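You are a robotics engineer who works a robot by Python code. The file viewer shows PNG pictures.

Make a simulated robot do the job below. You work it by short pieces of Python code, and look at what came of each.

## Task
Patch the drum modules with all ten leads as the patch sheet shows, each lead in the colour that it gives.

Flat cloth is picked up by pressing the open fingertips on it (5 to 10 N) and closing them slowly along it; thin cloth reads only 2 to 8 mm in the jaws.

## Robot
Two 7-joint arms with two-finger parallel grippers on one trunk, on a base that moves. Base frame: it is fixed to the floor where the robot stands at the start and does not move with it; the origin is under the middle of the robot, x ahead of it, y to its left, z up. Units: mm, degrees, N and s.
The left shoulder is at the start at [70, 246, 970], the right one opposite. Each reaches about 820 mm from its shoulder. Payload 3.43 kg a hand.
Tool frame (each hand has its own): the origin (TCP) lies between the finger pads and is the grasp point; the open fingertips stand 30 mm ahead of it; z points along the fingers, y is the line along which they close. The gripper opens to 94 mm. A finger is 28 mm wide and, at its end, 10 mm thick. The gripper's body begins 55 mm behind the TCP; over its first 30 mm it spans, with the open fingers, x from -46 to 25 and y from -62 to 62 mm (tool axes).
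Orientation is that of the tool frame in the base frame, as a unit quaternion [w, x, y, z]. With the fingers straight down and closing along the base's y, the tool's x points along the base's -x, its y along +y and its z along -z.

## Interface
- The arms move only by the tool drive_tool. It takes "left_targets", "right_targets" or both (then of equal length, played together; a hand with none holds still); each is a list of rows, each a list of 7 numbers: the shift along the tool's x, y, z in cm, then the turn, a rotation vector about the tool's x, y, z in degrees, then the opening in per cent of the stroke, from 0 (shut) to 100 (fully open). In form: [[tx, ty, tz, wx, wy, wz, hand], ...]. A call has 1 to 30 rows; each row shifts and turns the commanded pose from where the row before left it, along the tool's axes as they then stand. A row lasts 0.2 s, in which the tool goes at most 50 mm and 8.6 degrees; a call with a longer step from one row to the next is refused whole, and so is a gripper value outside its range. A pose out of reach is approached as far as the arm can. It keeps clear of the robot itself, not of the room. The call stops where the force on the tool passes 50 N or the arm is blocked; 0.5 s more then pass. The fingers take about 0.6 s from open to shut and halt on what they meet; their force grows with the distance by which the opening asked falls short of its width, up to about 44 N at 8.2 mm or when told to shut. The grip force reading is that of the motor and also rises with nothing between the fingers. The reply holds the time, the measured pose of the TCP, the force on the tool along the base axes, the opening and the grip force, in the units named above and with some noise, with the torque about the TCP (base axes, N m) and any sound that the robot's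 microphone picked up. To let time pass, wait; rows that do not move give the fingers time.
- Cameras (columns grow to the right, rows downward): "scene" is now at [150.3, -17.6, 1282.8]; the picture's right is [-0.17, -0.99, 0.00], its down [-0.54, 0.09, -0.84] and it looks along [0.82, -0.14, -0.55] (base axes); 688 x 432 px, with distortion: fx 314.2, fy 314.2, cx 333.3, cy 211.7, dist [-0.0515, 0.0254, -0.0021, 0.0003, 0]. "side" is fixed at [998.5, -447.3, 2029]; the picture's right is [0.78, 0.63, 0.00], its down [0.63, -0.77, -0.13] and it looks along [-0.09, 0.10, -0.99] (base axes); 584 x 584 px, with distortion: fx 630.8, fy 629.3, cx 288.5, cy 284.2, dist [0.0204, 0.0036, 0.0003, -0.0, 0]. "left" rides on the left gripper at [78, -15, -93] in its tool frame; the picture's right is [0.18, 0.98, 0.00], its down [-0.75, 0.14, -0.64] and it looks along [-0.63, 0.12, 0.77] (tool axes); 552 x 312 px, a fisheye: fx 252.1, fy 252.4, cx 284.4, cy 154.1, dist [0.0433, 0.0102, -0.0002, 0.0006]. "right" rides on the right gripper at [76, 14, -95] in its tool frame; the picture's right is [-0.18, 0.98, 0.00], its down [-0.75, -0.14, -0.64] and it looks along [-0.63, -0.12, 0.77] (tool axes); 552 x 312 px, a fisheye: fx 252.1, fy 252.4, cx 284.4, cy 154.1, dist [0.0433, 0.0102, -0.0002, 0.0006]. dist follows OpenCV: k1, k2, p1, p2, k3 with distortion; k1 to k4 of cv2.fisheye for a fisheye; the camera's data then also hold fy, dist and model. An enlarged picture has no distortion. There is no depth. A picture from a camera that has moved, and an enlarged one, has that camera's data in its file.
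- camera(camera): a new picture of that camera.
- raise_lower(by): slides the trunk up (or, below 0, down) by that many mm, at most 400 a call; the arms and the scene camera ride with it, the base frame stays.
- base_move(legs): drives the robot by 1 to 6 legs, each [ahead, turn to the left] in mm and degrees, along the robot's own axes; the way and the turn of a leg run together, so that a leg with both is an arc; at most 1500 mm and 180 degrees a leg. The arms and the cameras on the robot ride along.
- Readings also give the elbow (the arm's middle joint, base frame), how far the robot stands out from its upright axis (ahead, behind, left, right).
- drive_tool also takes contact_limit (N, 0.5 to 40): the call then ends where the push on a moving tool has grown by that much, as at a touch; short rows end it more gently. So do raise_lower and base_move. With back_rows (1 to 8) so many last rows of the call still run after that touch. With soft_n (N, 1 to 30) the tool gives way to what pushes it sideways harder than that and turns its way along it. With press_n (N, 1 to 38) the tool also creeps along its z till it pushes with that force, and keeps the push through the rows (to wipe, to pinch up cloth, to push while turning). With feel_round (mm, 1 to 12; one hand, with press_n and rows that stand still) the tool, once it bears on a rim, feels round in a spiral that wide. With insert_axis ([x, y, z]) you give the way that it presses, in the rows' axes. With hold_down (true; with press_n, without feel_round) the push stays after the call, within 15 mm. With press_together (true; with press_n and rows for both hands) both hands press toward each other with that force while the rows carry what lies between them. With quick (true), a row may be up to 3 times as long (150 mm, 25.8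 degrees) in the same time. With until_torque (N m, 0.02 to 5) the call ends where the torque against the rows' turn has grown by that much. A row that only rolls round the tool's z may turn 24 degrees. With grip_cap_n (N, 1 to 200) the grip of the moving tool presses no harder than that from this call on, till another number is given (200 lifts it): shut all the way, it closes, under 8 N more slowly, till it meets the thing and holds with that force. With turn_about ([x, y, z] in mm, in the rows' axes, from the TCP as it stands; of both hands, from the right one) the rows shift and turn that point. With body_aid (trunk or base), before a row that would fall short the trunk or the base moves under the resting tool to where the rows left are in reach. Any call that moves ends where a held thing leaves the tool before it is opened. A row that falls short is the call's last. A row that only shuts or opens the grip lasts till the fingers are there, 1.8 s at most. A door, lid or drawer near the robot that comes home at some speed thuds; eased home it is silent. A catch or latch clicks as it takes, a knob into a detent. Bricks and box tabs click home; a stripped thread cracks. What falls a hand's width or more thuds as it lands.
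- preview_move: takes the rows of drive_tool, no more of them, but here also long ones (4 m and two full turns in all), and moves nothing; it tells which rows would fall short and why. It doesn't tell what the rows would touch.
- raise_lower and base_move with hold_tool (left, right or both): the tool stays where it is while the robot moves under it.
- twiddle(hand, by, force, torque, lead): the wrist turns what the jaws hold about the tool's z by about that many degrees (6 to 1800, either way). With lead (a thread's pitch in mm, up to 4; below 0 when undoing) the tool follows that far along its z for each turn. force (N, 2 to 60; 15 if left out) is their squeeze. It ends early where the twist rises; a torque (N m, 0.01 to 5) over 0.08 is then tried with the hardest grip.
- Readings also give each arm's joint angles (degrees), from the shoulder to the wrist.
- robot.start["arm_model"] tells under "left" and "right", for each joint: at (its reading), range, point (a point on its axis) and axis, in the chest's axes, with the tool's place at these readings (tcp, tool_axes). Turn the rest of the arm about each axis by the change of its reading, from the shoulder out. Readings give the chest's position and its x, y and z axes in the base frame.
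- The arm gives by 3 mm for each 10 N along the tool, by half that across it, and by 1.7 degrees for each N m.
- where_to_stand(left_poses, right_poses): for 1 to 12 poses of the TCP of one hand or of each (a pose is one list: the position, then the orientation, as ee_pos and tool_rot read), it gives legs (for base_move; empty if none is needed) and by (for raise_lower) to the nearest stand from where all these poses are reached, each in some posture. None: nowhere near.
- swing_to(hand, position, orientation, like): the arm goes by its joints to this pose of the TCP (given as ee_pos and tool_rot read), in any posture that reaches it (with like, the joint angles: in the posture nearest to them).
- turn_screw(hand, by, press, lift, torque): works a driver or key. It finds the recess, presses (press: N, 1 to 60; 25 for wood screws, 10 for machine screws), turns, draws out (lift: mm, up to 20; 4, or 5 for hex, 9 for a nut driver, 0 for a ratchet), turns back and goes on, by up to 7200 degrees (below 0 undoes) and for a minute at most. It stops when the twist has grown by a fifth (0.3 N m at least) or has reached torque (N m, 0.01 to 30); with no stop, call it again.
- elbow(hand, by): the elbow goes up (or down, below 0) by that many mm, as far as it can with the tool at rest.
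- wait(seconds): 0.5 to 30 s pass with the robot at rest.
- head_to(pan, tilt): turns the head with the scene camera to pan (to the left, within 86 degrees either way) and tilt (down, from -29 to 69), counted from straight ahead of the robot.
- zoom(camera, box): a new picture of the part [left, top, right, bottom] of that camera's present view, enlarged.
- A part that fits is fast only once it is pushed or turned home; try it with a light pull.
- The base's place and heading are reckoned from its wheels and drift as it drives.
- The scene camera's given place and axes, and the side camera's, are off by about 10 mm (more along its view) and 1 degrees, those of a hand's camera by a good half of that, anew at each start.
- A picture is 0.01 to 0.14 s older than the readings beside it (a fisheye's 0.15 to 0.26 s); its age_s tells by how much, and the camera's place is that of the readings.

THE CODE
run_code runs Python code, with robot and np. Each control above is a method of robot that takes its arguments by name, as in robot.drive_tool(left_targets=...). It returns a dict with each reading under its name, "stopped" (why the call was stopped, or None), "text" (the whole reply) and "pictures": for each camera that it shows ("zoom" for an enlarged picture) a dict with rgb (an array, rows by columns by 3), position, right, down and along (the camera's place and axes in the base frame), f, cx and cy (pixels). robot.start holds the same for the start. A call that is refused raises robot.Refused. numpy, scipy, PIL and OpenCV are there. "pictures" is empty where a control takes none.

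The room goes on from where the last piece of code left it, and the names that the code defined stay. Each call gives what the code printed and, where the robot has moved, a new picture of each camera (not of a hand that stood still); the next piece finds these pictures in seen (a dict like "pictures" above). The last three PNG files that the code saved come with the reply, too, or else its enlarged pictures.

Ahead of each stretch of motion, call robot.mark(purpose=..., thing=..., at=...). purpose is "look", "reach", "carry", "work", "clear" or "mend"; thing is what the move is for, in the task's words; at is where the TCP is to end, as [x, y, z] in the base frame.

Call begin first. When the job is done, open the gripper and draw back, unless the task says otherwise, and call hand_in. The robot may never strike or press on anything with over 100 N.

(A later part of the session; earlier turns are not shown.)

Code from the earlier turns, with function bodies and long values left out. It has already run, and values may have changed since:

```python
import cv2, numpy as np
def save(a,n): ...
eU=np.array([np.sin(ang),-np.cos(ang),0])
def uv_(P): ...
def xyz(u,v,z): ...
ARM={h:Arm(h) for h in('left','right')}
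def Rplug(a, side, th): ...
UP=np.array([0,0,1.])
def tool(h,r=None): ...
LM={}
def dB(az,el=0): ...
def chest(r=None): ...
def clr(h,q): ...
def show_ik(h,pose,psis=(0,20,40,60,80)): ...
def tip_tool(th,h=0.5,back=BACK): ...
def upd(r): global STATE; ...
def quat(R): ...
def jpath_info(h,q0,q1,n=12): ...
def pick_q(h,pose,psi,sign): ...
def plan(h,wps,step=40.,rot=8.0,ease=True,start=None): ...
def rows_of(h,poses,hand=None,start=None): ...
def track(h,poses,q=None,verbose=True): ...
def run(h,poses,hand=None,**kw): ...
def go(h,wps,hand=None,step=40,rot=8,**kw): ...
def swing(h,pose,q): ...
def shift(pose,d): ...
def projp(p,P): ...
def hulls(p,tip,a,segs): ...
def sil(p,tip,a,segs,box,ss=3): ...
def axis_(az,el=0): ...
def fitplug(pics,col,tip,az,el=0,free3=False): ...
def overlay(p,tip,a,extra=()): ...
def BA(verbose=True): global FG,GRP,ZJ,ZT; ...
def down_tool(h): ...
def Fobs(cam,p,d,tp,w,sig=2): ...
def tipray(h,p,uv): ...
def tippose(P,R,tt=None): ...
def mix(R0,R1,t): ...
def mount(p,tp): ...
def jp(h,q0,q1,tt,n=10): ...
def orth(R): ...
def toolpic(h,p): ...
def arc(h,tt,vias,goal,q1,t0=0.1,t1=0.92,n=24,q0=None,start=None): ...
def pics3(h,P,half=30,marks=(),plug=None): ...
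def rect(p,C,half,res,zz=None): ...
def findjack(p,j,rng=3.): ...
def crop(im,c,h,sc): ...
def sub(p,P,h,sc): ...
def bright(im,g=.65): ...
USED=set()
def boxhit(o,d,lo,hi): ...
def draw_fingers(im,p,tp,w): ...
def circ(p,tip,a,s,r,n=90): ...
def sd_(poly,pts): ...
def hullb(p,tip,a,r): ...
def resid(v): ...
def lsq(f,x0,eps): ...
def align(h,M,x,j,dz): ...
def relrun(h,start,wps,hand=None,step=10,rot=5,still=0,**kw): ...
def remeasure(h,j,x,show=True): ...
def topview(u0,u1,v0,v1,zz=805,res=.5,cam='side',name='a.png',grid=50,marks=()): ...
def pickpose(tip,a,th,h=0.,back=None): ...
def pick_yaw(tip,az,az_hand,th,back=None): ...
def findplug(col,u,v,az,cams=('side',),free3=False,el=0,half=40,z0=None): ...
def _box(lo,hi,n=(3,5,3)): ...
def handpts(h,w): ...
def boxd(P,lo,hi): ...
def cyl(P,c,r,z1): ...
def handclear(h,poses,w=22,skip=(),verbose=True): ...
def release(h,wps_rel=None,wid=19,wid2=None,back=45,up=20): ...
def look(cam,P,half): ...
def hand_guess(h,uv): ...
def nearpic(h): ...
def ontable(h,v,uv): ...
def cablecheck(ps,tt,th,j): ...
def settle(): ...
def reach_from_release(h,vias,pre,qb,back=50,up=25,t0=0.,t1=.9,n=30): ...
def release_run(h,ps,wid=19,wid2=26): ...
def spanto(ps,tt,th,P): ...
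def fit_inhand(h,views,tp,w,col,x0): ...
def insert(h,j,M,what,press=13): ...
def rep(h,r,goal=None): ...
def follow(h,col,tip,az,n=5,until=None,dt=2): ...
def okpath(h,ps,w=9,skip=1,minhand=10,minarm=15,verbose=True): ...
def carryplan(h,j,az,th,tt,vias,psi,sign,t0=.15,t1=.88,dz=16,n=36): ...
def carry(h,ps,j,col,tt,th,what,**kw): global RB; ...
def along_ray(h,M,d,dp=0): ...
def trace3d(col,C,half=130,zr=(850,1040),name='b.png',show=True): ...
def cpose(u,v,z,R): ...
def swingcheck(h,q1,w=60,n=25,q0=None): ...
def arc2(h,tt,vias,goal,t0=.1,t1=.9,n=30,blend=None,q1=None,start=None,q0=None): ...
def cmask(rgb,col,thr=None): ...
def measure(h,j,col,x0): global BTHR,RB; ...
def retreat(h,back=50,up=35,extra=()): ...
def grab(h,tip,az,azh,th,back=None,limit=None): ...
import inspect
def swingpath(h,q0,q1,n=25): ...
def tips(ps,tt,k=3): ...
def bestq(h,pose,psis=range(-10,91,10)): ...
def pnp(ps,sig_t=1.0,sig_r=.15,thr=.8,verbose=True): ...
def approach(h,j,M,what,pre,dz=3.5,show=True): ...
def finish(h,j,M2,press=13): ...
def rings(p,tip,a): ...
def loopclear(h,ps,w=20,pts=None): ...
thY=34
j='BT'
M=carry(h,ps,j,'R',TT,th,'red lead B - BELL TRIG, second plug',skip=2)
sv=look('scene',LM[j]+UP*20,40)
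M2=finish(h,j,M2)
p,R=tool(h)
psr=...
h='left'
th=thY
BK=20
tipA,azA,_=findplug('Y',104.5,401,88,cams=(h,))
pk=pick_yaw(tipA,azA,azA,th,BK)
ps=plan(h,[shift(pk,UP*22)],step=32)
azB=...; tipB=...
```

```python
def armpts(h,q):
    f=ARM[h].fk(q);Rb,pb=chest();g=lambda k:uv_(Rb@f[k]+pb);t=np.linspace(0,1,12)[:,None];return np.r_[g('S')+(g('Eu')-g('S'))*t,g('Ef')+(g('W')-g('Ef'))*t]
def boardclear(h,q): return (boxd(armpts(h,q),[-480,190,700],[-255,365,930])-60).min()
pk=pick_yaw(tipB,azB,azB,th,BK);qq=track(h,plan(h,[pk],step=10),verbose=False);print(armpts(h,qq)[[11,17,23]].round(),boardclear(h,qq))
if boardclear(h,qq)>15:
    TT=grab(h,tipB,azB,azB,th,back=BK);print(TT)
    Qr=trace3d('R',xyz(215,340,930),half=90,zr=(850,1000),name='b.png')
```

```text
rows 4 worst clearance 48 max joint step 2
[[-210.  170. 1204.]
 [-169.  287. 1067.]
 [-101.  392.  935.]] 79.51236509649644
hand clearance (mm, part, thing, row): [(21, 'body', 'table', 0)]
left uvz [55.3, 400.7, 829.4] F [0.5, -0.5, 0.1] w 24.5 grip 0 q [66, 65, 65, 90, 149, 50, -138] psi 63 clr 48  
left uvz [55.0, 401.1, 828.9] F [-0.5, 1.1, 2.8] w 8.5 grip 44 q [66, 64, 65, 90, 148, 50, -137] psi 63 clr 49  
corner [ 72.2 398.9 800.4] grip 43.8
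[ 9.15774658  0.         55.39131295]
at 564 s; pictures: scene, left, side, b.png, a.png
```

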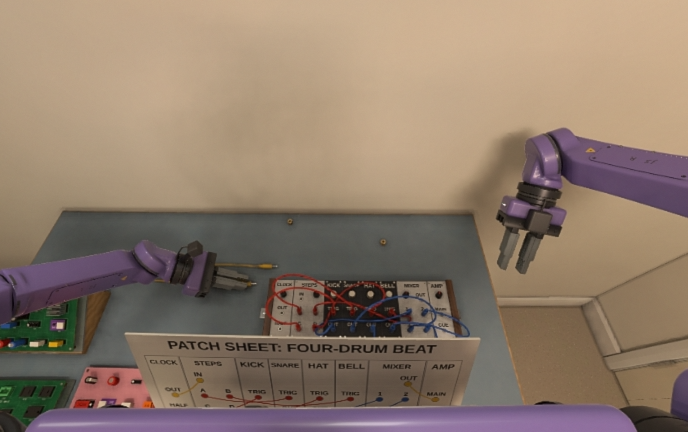

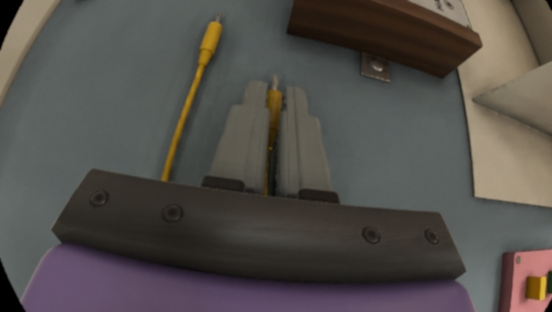

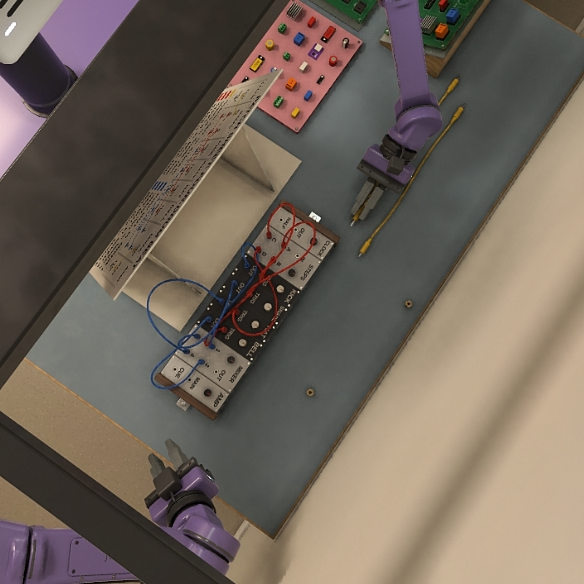

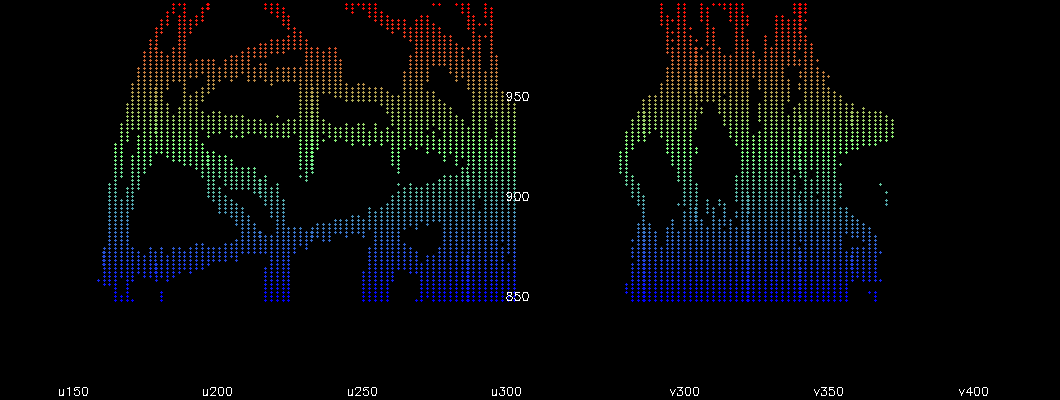

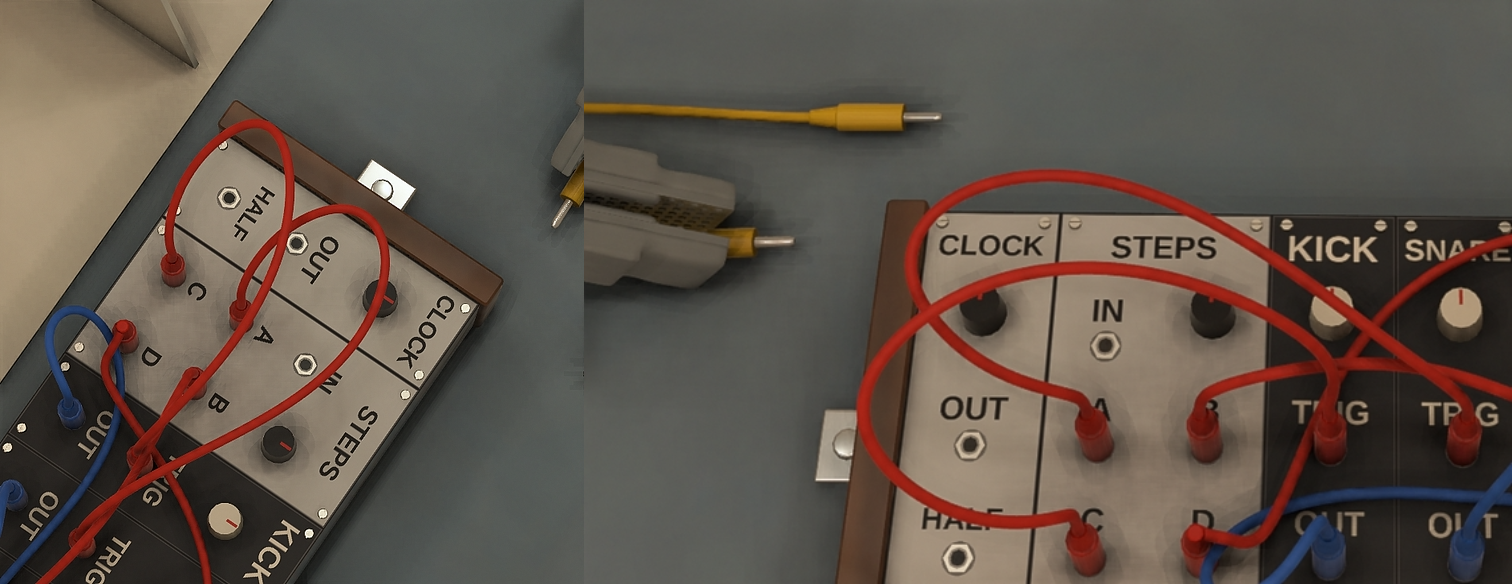

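```python
LOOPS=np.array([[178,345,928],[190,366,935],[215,372,935],[255,358,932],[195,323,915],[221,337,958],[175,305,948],[190,325,962],[430,322,982],[400,316,970],[480,315,955],[402,350,890]],float)
j='CLK';az=-32
Ri=Rplug(-UP,dB(az),th);hov=tippose(LM[j]+dB(az)*9+UP*11,Ri,TT);qb=pick_q(h,hov,40,1);show_ik(h,hov,(20,40,60))
vias=[xyz(104,402,840),xyz(98,405,880),xyz(115,385,880),xyz(155,350,866)]
fin=[tippose(LM[j]+UP*3,Ri,TT),tippose(LM[j]-UP*14,Ri,TT)]
for bl,t0,t1 in((None,.12,.7),(.5,.12,.7),(1,.12,.7)):
    ps=plan(h,arc2(h,TT,vias,hov,t0=t0,t1=t1,n=48,blend=bl,q1=qb),step=30,rot=8.2);okpath(h,ps,skip=2);track(h,ps+fin);loopclear(h,ps[:-4],9)
handclear(h,fin,9);loopclear(h,fin,9)
```

```text
psi 20 [119, 9, 16, 106, 15, -49, -133] clear 95
  psi 40 [112, 24, 28, 106, -13, -53, -111] clear 90
  psi 40 [112, 24, 28, 106, 139, 53, 41] clear 90
  psi 60 [100, 38, 45, 106, -32, -64, -92] clear 83
  psi 60 [100, 38, 45, 106, 113, 64, 53] clear 83
OK rows 21 arm clr 63 limit margin 18 (joint,row) (5, 0) step 16 end q [94, 42, 53, 106, 104, 70, 55] psi 67 hand [(13, 'fing', 'knob', 18), (27, 'fing', 'case', 18), (28, 'fing', 'A', 18)]
   ([54, 400, 844], 64, [67, 67, 66, 92, 146, 51, -134], 3, 63)
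   ([57, 395, 883], 69, [80, 74, 60, 106, 128, 42, -90], 16, 106)
   ([61, 396, 913], 73, [90, 75, 57, 114, 105, 46, -44], 14, 108)
   ([68, 399, 927], 73, [98, 70, 53, 115, 95, 55, -11], 9, 106)
   ([85, 396, 932], 73, [97, 62, 56, 112, 91, 66, 13], 7, 101)
   ([104, 392, 933], 69, [99, 52, 53, 107, 98, 73, 31], 5, 94)
   ([135, 377, 920], 66, [97, 44, 52, 102, 105, 76, 47], 6, 85)
   ([170, 340, 900], 67, [93, 41, 52, 107, 104, 68, 56], 2, 79)
   ([170, 340, 883], 67, [91, 40, 52, 105, 103, 66, 56], 3, 75)
rows 23 worst clearance 63 max joint step 16
loop gaps [52, 58, 81, 121, 77, 102, 85, 86, 290, 265, 342, 267]
OK rows 21 arm clr 64 limit margin 18 (joint,row) (5, 0) step 12 end q [107, 32, 36, 106, 124, 58, 48] psi 51 hand [(13, 'fing', 'knob', 18), (27, 'fing', 'case', 18), (28, 'fing', 'A', 18)]
   ([54, 400, 844], 64, [67, 67, 66, 92, 146, 51, -134], 3, 64)
   ([54, 400, 881], 66, [81, 70, 58, 99, 136, 51, -100], 12, 103)
   ([55, 404, 909], 66, [94, 68, 49, 103, 127, 55, -66], 11, 105)
   ([61, 407, 922], 63, [103, 61, 43, 102, 123, 60, -37], 9, 103)
   ([78, 403, 928], 58, [107, 53, 39, 102, 121, 64, -10], 9, 100)
   ([100, 395, 930], 54, [109, 44, 37, 101, 121, 67, 16], 8, 96)
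   ([134, 377, 921], 51, [108, 35, 37, 102, 123, 66, 41], 8, 90)
   ([170, 340, 900], 51, [106, 31, 36, 107, 124, 56, 50], 2, 85)
   ([170, 340, 883], 51, [103, 30, 36, 105, 124, 55, 49], 3, 80)
rows 23 worst clearance 64 max joint step 12
loop gaps [54, 60, 83, 123, 79, 104, 87, 88, 297, 273, 349, 269]
OK rows 22 arm clr 64 limit margin 18 (joint,row) (5, 0) step 11 end q [108, 30, 34, 106, 128, 57, 46] psi 48 hand [(13, 'fing', 'knob', 19), (27, 'fing', 'case', 19), (28, 'fing', 'A', 19)]
   ([54, 400, 844], 64, [67, 67, 66, 92, 146, 51, -134], 3, 64)
   ([51, 407, 885], 64, [79, 64, 59, 90, 138, 65, -102], 9, 97)
   ([52, 414, 911], 64, [87, 60, 56, 88, 129, 77, -67], 9, 95)
   ([69, 411, 920], 58, [98, 51, 45, 90, 128, 77, -31], 10, 93)
   ([99, 398, 927], 52, [106, 42, 37, 96, 126, 72, 9], 10, 92)
   ([155, 358, 912], 48, [109, 31, 34, 105, 128, 59, 44], 5, 89)
   ([170, 340, 883], 48, [104, 28, 34, 105, 128, 53, 48], 3, 81)
rows 24 worst clearance 64 max joint step 11
loop gaps [54, 60, 83, 123, 79, 104, 87, 88, 302, 277, 353, 269]
hand clearance (mm, part, thing, row): [(2, 'fing', 'case', 1), (4, 'fing', 'knob', 1), (20, 'fing', 'A', 1)]
loop gaps [6, 8, 11, 47, 18, 32, 27, 18, 224, 196, 273, 196]
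at 564 s; pictures: none, as the robot has not moved
```

```python
ps=plan(h,arc2(h,TT,vias,hov,t0=.12,t1=.72,n=48,blend=.5,q1=qb),step=30,rot=8.2)
M=carry(h,ps,j,'Y',TT,th,'yellow lead CLOCK OUT - STEPS IN, first plug',skip=2)
```

```text
OK rows 21 arm clr 63 limit margin 18 (joint,row) (5, 0) step 12 end q [108, 31, 35, 106, 126, 58, 47] psi 49 hand [(13, 'fing', 'knob', 18), (27, 'fing', 'case', 18), (28, 'fing', 'A', 18)]
left uvz [166.1, 346.8, 906.1] F [0.3, 0.6, 0.3] w 8.5 grip 44 q [107, 31, 36, 107, 125, 57, 48] psi 50 clr 87 err [1.3, -0.8, -1.7] 0.2deg  
pnp ['CLK', 'CLK', 'IN'] [0.42, -0.82, -1.87, -0.06, -0.03, -0.02] rms 0.44
pnp ['CLK', 'HALF', 'IN'] [0.31, -0.18, -0.01, -0.0, -0.0, -0.0] rms 0.27
in hand: tip [9.1, -0.1, 55.9] pitch 35.3 yaw 0.0 score 43.7 free 4.3
tip minus jack (u,v,z) [-3.62, 7.25, 9.46] lean u,v deg [-0.7, 1.3] | tool by jacks minus reading [-0.1, 0.4, 0.7]
at 569 s; pictures: scene, left, side, a.png
```

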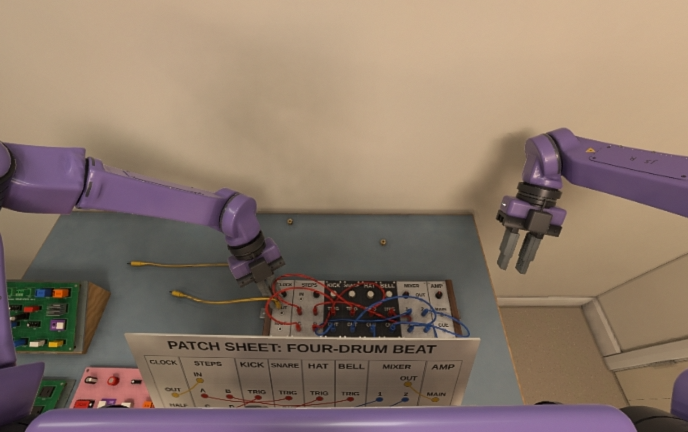

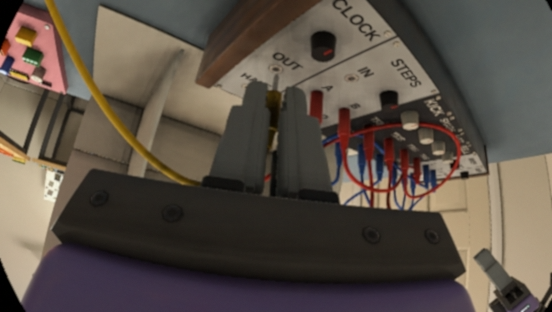

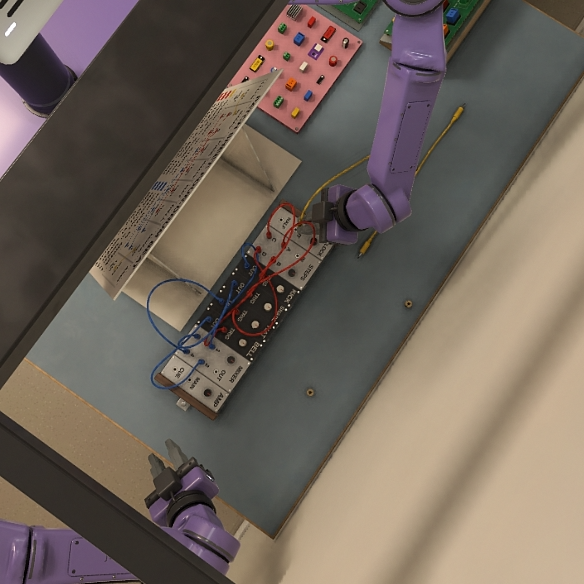

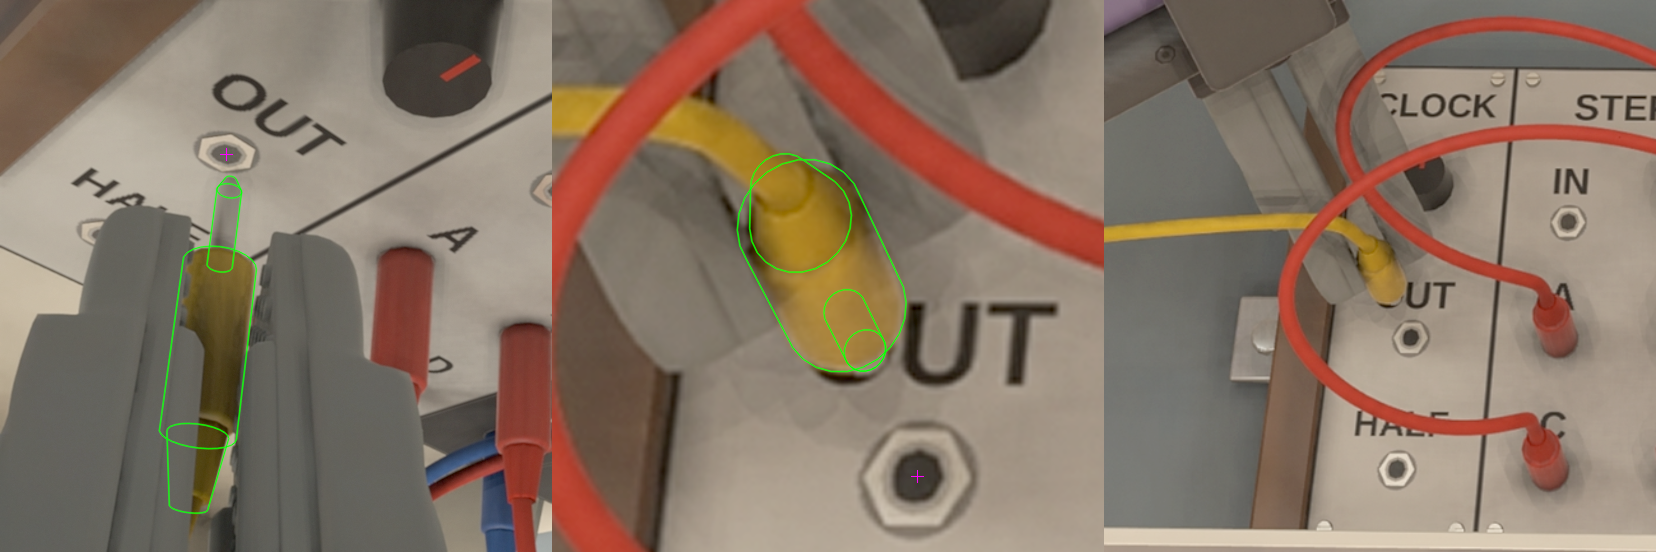

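```python
M['x'][3]=34.8
M2=approach(h,j,M,'yellow plug into CLOCK OUT',[],show=False)
M2=finish(h,j,M2);print(USED)
im=topview(-160,120,280,480,res=.3,cam='scene',name='b.png')
```

```text
left uvz [170.1, 338.8, 900.3] F [-1.2, -0.6, 0.0] w 8.5 grip 44 q [106, 31, 36, 106, 126, 57, 48] psi 50 clr 85  
tip minus jack [-0.22, -0.03, 4.06] lean [0.0, -0.3] | by jacks minus reading [-1.1, 2.2, 0.5]
left uvz [169.0, 339.4, 881.6] F [-1.7, -0.8, 2.0] w 8.5 grip 45 q [101, 31, 37, 103, 126, 58, 46] psi 51 clr 78 ['the left tool went since the first touch: [0.6, 0.9, -6.7]', 'heard: snap', 'stopped in row 3 (left hand): it sank and bears again, or is held from two sides; the commanded pose is now th'] STOPPED
574.4
tip minus jack [0.91, -0.66, -14.5] lean [0.9, -1.5] | by jacks minus reading [0.2, 1.9, -0.0]
{'A', 'M3', 'M4', 'SO', 'KO', 'D', 'BO', 'M1', 'HO', 'BT', 'C', 'ST', 'CLK', 'B', 'M2', 'HT', 'KT'}
at 574 s; pictures: scene, left, side, a.png, b.png
```

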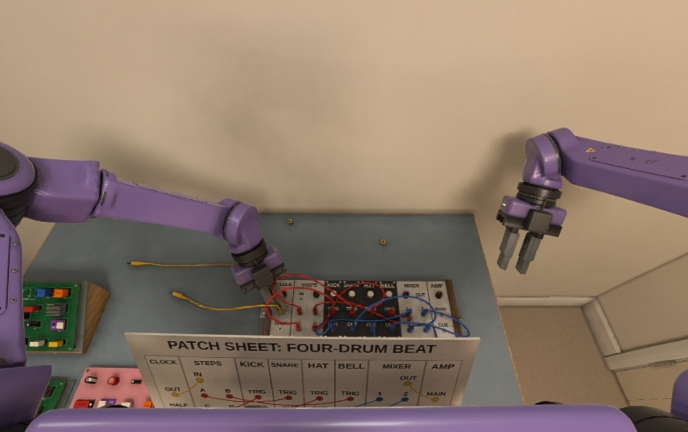

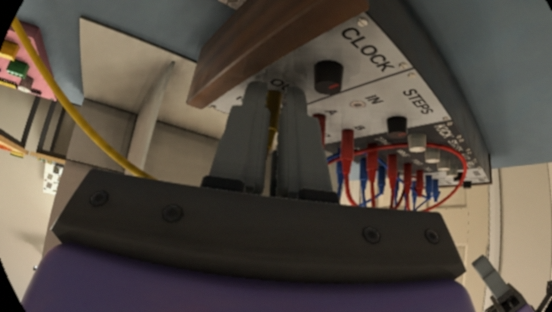

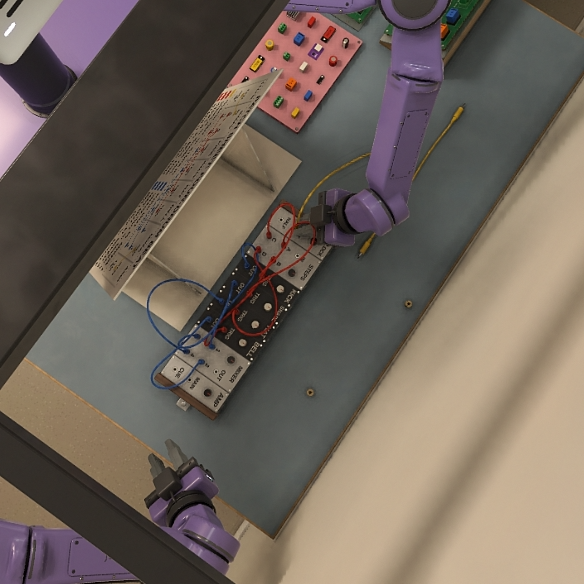

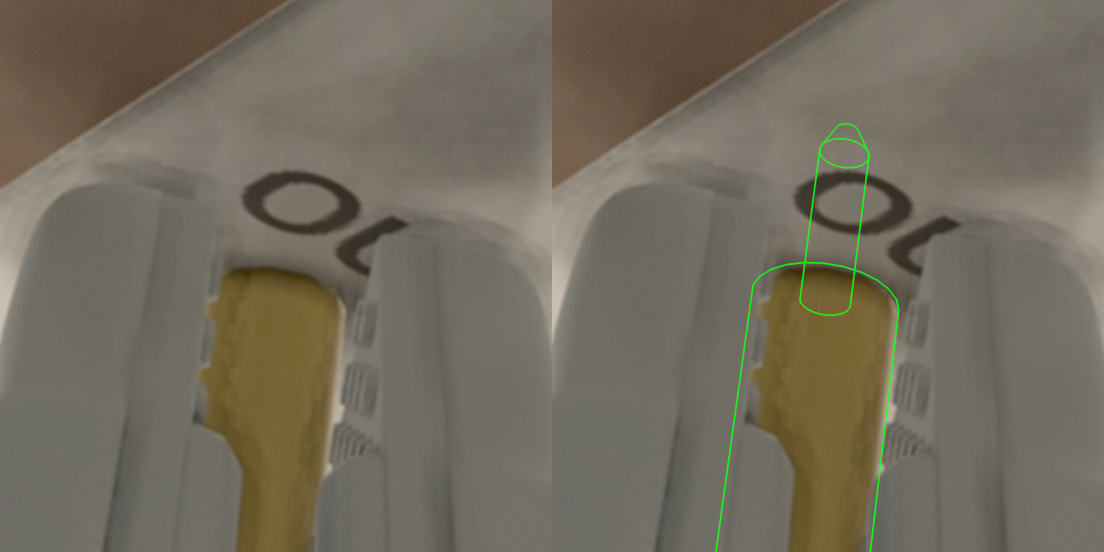

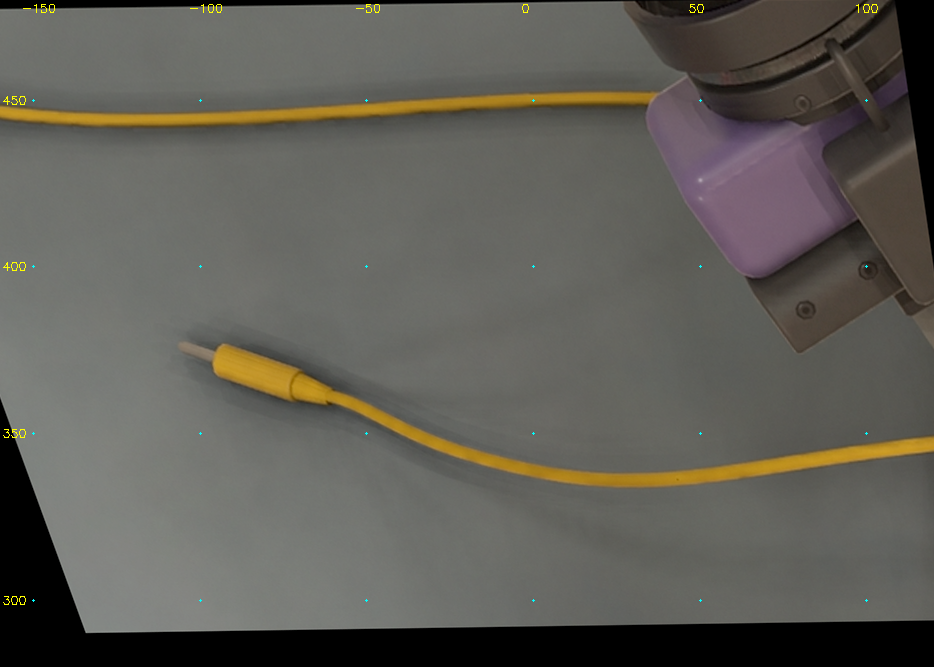

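```python
tipA,azA,_=findplug('Y',-106,376,-71,cams=('scene',))
th=35;azh=-65;BK=20
pk=pick_yaw(tipA,azA,azh,th,BK);handclear(h,[pk],24);show_ik(h,pk,(20,35,50))
p,R=tool(h)
psr=plan(h,[(p-R[:,2]*25+dB(az)*3,R),(p-R[:,2]*50+dB(az)*15,R),(p-R[:,2]*62+dB(az)*25+UP*15,R)],step=32);qr=track(h,psr,verbose=False);handclear(h,psr,18,skip=('CLK',));print(qr.round())
for psi,dz in((40,70),(45,90)):
    via=shift(pk,UP*dz);q2=pick_q(h,via,psi,1);print(q2.round());swingcheck(h,q2,24,q0=qr);sp=swingpath(h,qr,q2);loopclear(h,sp);track(h,plan(h,[pk],start=via),q=q2,verbose=False)
```

```text
plug Y tip [-107.0, 376.8, 803.8] az -71.3 el 0.0 misfit 0.039
hand clearance (mm, part, thing, row): [(23, 'body', 'table', 0)]
  psi 20 [97, 10, 11, 114, -100, -88, 34] clear 51
  psi 20 [97, 10, 11, 114, 28, 88, 162] clear 51
  psi 35 [93, 23, 19, 114, -103, -100, 31] clear 51
  psi 35 [93, 23, 19, 114, 15, 100, 149] clear 51
  psi 50 [87, 35, 28, 114, -107, -111, 27] clear 51
  psi 50 [87, 35, 28, 114, 1, 111, 135] clear 51
rows 4 worst clearance 82 max joint step 5
hand clearance (mm, part, thing, row): [(3, 'fing', 'knob', 0), (13, 'fing', 'case', 0), (24, 'fing', 'A', 0)]
[109.  35.  38.  99. 125.  73.  37.]
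[106.  29.  19. 126.  13. 106. 141.]
swing: arm clr 58 hand [] tcp [[136, 392, 946], [84, 356, 916], [31, 335, 898], [-13, 329, 890], [-45, 335, 889], [-61, 346, 893], [-60, 359, 899]]
loop gaps [33, 25, 47, 89, 60, 72, 60, 65, 273, 243, 319, 239]
rows 3 worst clearance 51 max joint step 7
[109.  35.  21. 129.  10. 110. 135.]
swing: arm clr 52 hand [] tcp [[136, 392, 946], [82, 355, 919], [29, 335, 905], [-16, 329, 900], [-47, 335, 902], [-62, 347, 909], [-60, 359, 919]]
loop gaps [33, 25, 47, 89, 60, 72, 68, 65, 273, 243, 319, 239]
rows 4 worst clearance 51 max joint step 6
at 574 s; pictures: a.png
```

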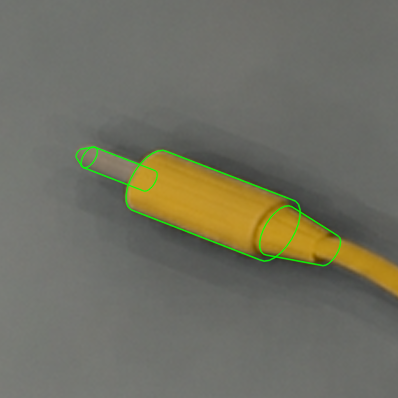

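```python
psr=plan(h,[(p-R[:,2]*25+dB(az)*3,R),(p-R[:,2]*50+dB(az)*15,R),(p-R[:,2]*64+dB(az)*28+UP*42,R)],step=32);qr=track(h,psr,verbose=False)
via=shift(pk,UP*95);q2=pick_q(h,via,42,1);swingcheck(h,q2,24,q0=qr);print(boardclear(h,q2))
robot.mark(purpose='clear',thing='yellow plug in CLOCK OUT',at=psr[-1][0].round().tolist())
r=release_run(h,psr,wid=18,wid2=26)
if not r['stopped']:
    robot.mark(purpose='reach',thing='yellow lead CLOCK OUT - STEPS IN, second plug',at=pk[0].round().tolist())
    r=swing(h,via,q2)
    tipA,azA,_=findplug('Y',*uv_(tipA)[:2],azA,cams=(h,));pk=pick_yaw(tipA,azA,azh,th,BK)
    r=go(h,[shift(pk,UP*20)],hand=26,step=34);settle()
    tipB,azB,_=findplug('Y',*uv_(tipA)[:2],azA,cams=(h,))
```

```text
rows 5 worst clearance 82 max joint step 5
swing: arm clr 51 hand [] tcp [[134, 396, 975], [81, 360, 942], [29, 339, 923], [-15, 333, 915], [-47, 337, 914], [-62, 348, 918], [-60, 359, 924]]
276.72304461690254
left uvz [132.6, 396.8, 974.6] F [0.5, -0.7, 0.5] w 24.4 grip 0 q [114, 36, 38, 100, 126, 76, 37] psi 51 clr 92 err [-1.1, 1.4, -0.3] 0.4deg  
left uvz [-60.0, 358.7, 923.5] F [-0.1, -0.5, 0.5] w 24.4 grip 0 q [110, 33, 20, 130, 12, 109, 137] psi 43 clr 52 err [-0.3, -0.4, -0.7] 0.2deg  
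plug Y tip [-106.0, 379.5, 803.8] az -71.2 el 0.0 misfit 0.040
left uvz [-58.7, 361.7, 849.8] F [-0.1, -0.8, 0.3] w 24.4 grip 0 q [95, 29, 23, 117, 9, 106, 141] psi 43 clr 70 err [0.1, -0.0, 0.6] 0.3deg  
plug Y tip [-107.2, 376.9, 803.8] az -70.8 el 0.0 misfit 0.051
at 581 s; pictures: scene, left, side, a.png
```

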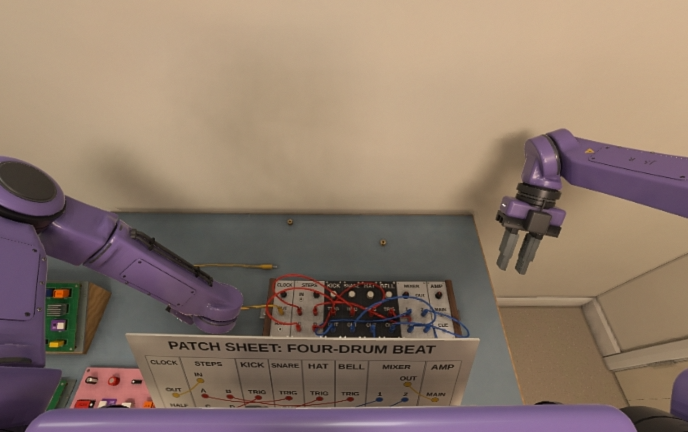

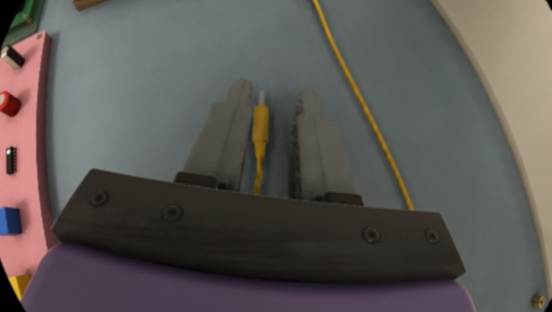

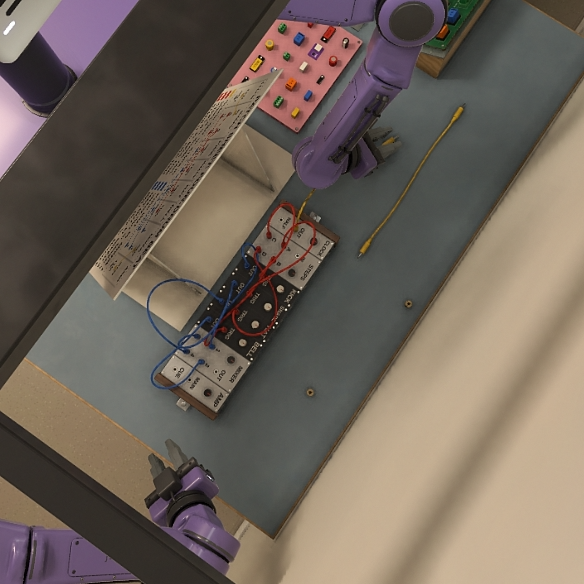

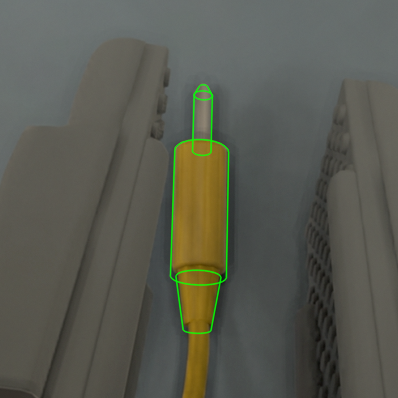

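```python
TT=grab(h,tipB,azB,azh,th,back=BK);print(TT)
j='IN';az=-20
Ri=Rplug(-UP,dB(az),th);hov=tippose(LM[j]+dB(az)*9+UP*11,Ri,TT);qb=pick_q(h,hov,45,1)
vias=[xyz(-90,375,850),xyz(0,375,905),xyz(100,390,900),xyz(170,398,876),xyz(205,385,866)]
fin=[tippose(LM[j]+UP*3,Ri,TT),tippose(LM[j]-UP*14,Ri,TT)]
for bl,t0,t1 in((None,.06,.68),(.5,.06,.68)):
    ps=plan(h,arc2(h,TT,vias,hov,t0=t0,t1=t1,n=48,blend=bl,q1=qb),step=32,rot=8);okpath(h,ps,skip=2);spanto(ps,TT,th,LM['CLK']+UP*35);track(h,ps+fin);loopclear(h,ps[:-4],9)
handclear(h,fin,9)
```

```text
hand clearance (mm, part, thing, row): [(23, 'body', 'table', 0)]
left uvz [-60.1, 357.4, 829.6] F [-0.4, 0.2, 0.0] w 24.4 grip 0 q [91, 28, 23, 114, 8, 106, 143] psi 42 clr 52  
left uvz [-60.3, 358.5, 829.6] F [-0.1, 0.4, 1.1] w 8.2 grip 44 q [90, 28, 23, 114, 8, 106, 143] psi 42 clr 50  
corner [-74.8 365.4 800.9] grip 43.9
[ 9.59735906  0.         54.98328732]
OK rows 18 arm clr 48 limit margin 10 (joint,row) (4, 4) step 10 end q [91, 27, 56, 91, 106, 80, 42] psi 66 hand [(17, 'fing', 'knob', 15), (27, 'fing', 'case', 15)]
cable span [251, 236, 223, 209, 195, 184, 174, 165, 156, 147, 138, 129, 120, 107, 94, 83, 70, 60, 60]
   ([-57, 356, 845], 42, [93, 28, 22, 117, 9, 107, 143], 3, 66)
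   ([-28, 355, 916], 53, [114, 44, 24, 133, 22, 92, 123], 9, 48)
   ([12, 364, 954], 60, [123, 53, 31, 132, 51, 81, 95], 10, 78)
   ([49, 382, 959], 63, [116, 52, 41, 119, 77, 79, 65], 10, 106)
   ([100, 408, 952], 63, [103, 42, 51, 98, 99, 86, 36], 10, 88)
   ([183, 415, 921], 65, [93, 28, 56, 86, 106, 86, 34], 4, 66)
   ([214, 375, 899], 66, [90, 27, 56, 92, 106, 78, 43], 2, 60)
   ([214, 375, 882], 66, [88, 26, 56, 90, 106, 77, 42], 2, 55)
rows 20 worst clearance 48 max joint step 10
loop gaps [59, 52, 71, 113, 73, 90, 37, 57, 283, 261, 334, 260]
OK rows 19 arm clr 57 limit margin 19 (joint,row) (4, 3) step 10 end q [87, 29, 62, 91, 99, 84, 43] psi 72 hand [(17, 'fing', 'knob', 16), (27, 'fing', 'case', 16)]
cable span [251, 235, 222, 207, 193, 181, 171, 163, 155, 148, 141, 134, 127, 119, 107, 93, 82, 69, 60, 60]
   ([-58, 356, 845], 42, [93, 28, 22, 117, 9, 107, 143], 3, 66)
   ([-23, 361, 910], 51, [108, 36, 29, 125, 30, 100, 118], 9, 69)
   ([18, 372, 948], 57, [113, 40, 38, 121, 54, 96, 90], 9, 99)
   ([50, 387, 956], 62, [109, 43, 46, 111, 73, 94, 65], 8, 97)
   ([87, 406, 954], 66, [101, 43, 55, 99, 88, 95, 42], 8, 90)
   ([155, 421, 929], 69, [90, 34, 61, 87, 99, 92, 31], 5, 61)
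   ([211, 383, 907], 72, [87, 29, 62, 91, 99, 84, 43], 3, 57)
   ([214, 375, 882], 72, [84, 28, 61, 90, 99, 81, 43], 2, 51)
rows 21 worst clearance 51 max joint step 10
loop gaps [58, 51, 70, 112, 73, 88, 37, 56, 280, 253, 332, 258]
hand clearance (mm, part, thing, row): [(2, 'fing', 'case', 1), (12, 'fing', 'knob', 1), (20, 'fing', 'A', 1)]
at 585 s; pictures: scene, left, side, a.png
```

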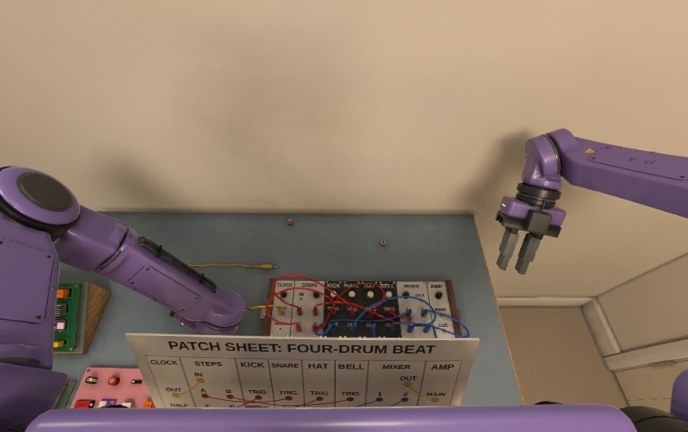

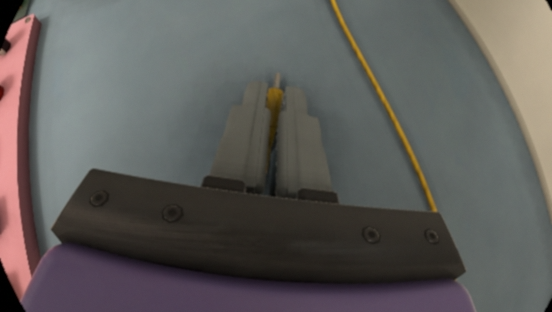

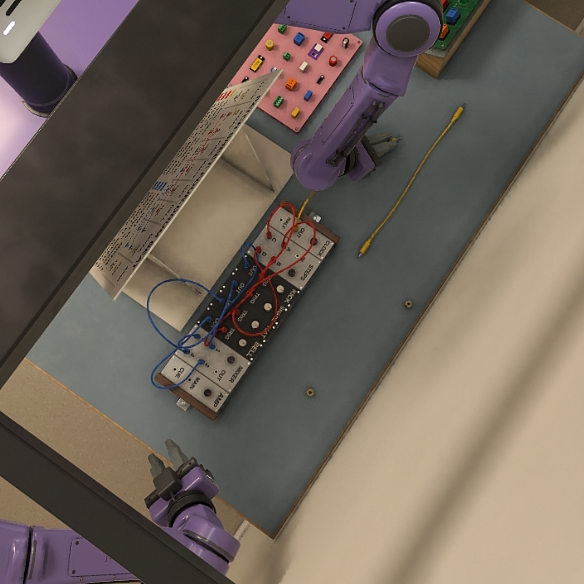

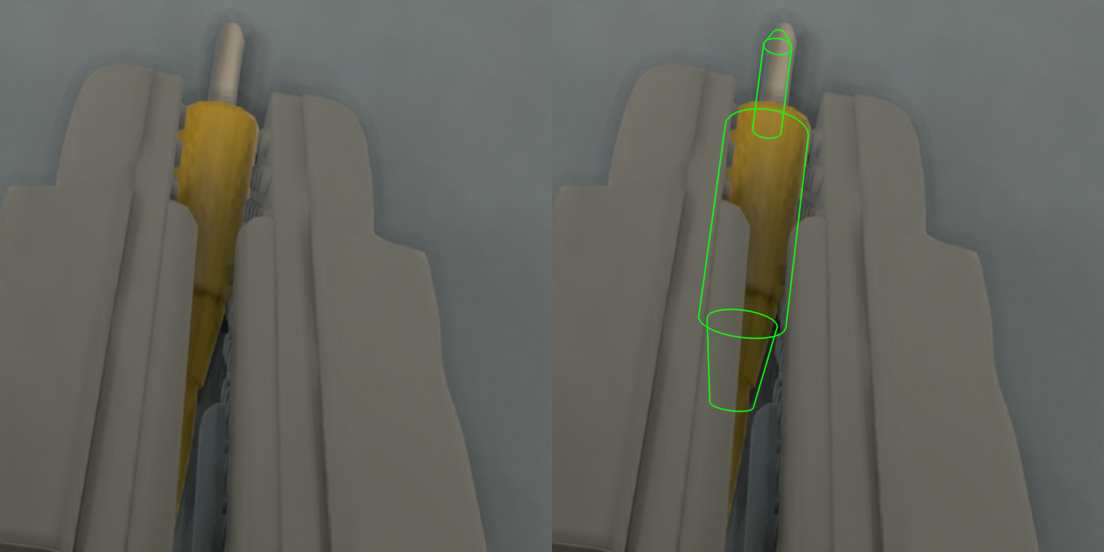

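```python
TT=tip_tool(th,0,21)[0];hov=tippose(LM[j]+dB(az)*9+UP*11,Ri,TT)
ps=plan(h,arc2(h,TT,vias,hov,t0=.06,t1=.68,n=48,blend=.3,q1=qb),step=30,rot=7.5)
M=carry(h,ps,j,'Y',TT,th,'yellow lead CLOCK OUT - STEPS IN, second plug',skip=2)
```

```text
OK rows 19 arm clr 58 limit margin 15 (joint,row) (4, 4) step 10 end q [88, 29, 61, 91, 101, 83, 42] psi 71 hand [(18, 'fing', 'knob', 16), (28, 'fing', 'case', 16)]
left uvz [211.0, 381.7, 905.6] F [-0.8, 0.0, -0.2] w 8.2 grip 44 q [88, 28, 60, 91, 102, 82, 42] psi 70 clr 59 err [0.1, -1.3, -2.7] 0.5deg  
pnp ['IN', 'IN'] [0.5, -1.49, -0.29, -0.06, -0.03, -0.01] rms 0.55
pnp ['IN'] [0.26, -0.07, 0.04, -0.0, -0.0, 0.0] rms 0.04
in hand: tip [14.6, -0.7, 53.8] pitch 53.0 yaw -0.5 score 33.5 free 0.8
tip minus jack (u,v,z) [-5.64, 13.29, 8.09] lean u,v deg [-6.6, 16.1] | tool by jacks minus reading [-0.5, 1.8, 0.3]
at 590 s; pictures: scene, left, side, a.png
```

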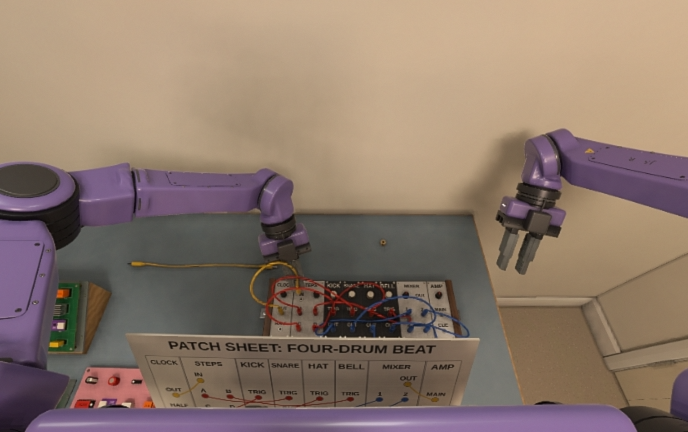

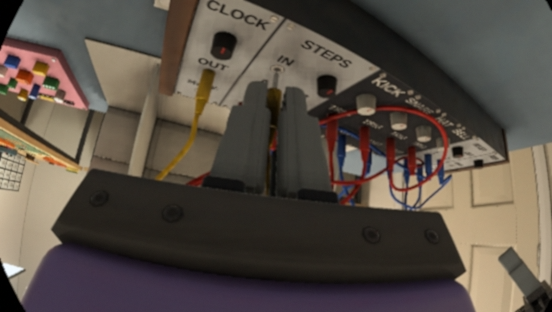

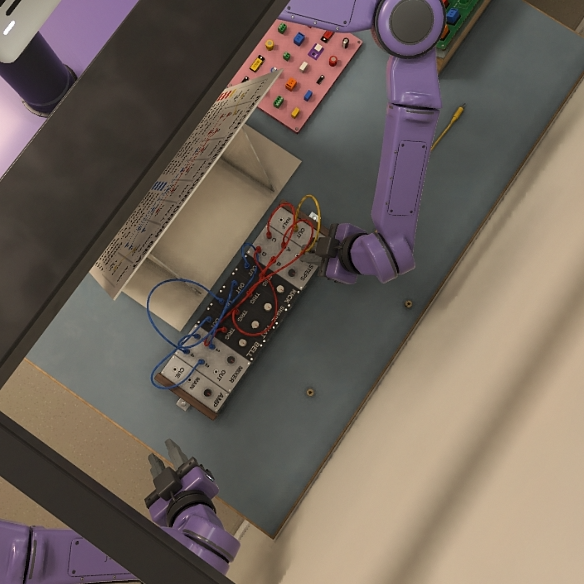

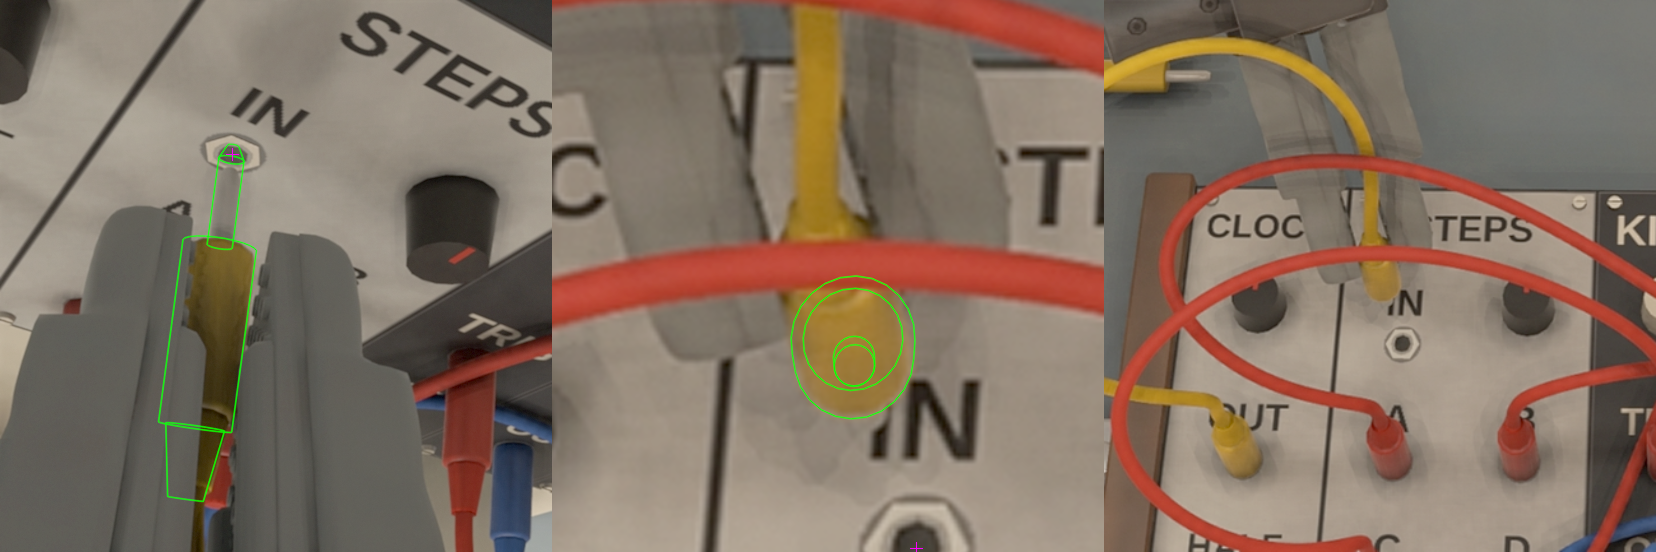

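```python
src=inspect.getsource(fit_inhand).replace('.004*(x[3]+Pp-x0[3])**2','PRIOR*(x[3]+Pp-x0[3])**2');PRIOR=.004;exec(src)
PRIOR=.4;M=measure(h,j,'Y',[*TT,th,0]);PRIOR=.004
```

```text
pnp ['IN', 'IN'] [0.5, -1.49, -0.29, -0.06, -0.03, -0.01] rms 0.55
pnp ['IN'] [0.26, -0.07, 0.04, -0.0, -0.0, 0.0] rms 0.04
in hand: tip [10.1, -0.3, 56.5] pitch 34.5 yaw 0.3 score 38.0 free 5.6
tip minus jack (u,v,z) [-3.51, 8.5, 8.51] lean u,v deg [0.4, -0.7] | tool by jacks minus reading [-0.5, 1.8, 0.3]
at 590 s; pictures: a.png
```

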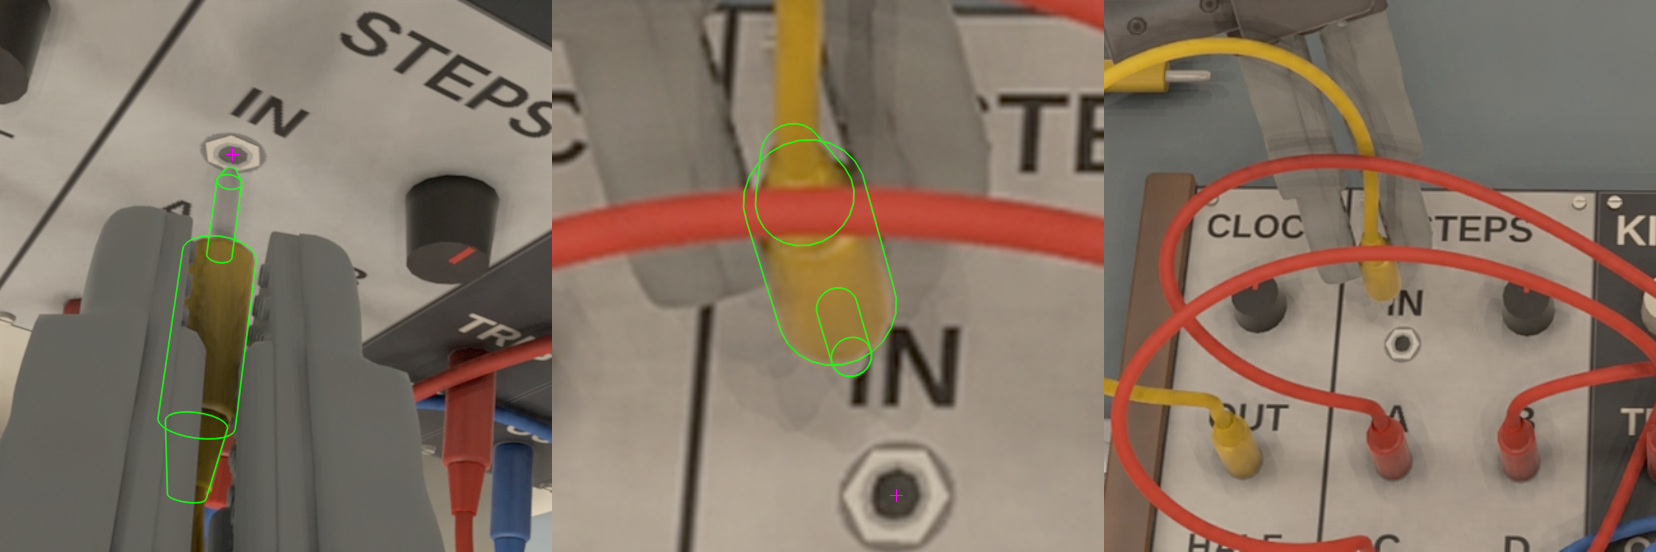

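```python
M['x'][3]=35.2
M2=approach(h,j,M,'yellow plug into STEPS IN',[],show=False)
M2=finish(h,j,M2);print(USED)
im=topview(-280,260,330,520,res=.5,cam='scene',name='b.png')
```

```text
left uvz [214.4, 374.6, 902.3] F [-0.9, -0.7, -0.1] w 8.2 grip 44 q [88, 28, 60, 92, 101, 81, 44] psi 70 clr 58  
tip minus jack [0.3, -0.25, 3.24] lean [0.1, -0.1] | by jacks minus reading [-0.1, 0.5, -1.4]
left uvz [213.5, 376.5, 883.2] F [-1.4, 0.4, 0.6] w 8.2 grip 44 q [85, 27, 60, 89, 102, 81, 41] psi 71 clr 51 ['the left tool went since the first touch: [0.7, 0.8, -6.4]', 'heard: snap', 'stopped in row 3 (left hand): it sank and bears again, or is held from two sides; the commanded pose is now th'] STOPPED
595.5
no jacks
tip minus jack [-0.96, -2.43, -13.1] lean [1.1, -1.4] | by jacks minus reading [-1.2, -2.4, 0.7]
{'A', 'M3', 'M4', 'SO', 'KO', 'D', 'IN', 'BO', 'M1', 'HO', 'BT', 'C', 'ST', 'CLK', 'B', 'M2', 'HT', 'KT'}
at 595 s; pictures: scene, left, side, a.png, b.png
```

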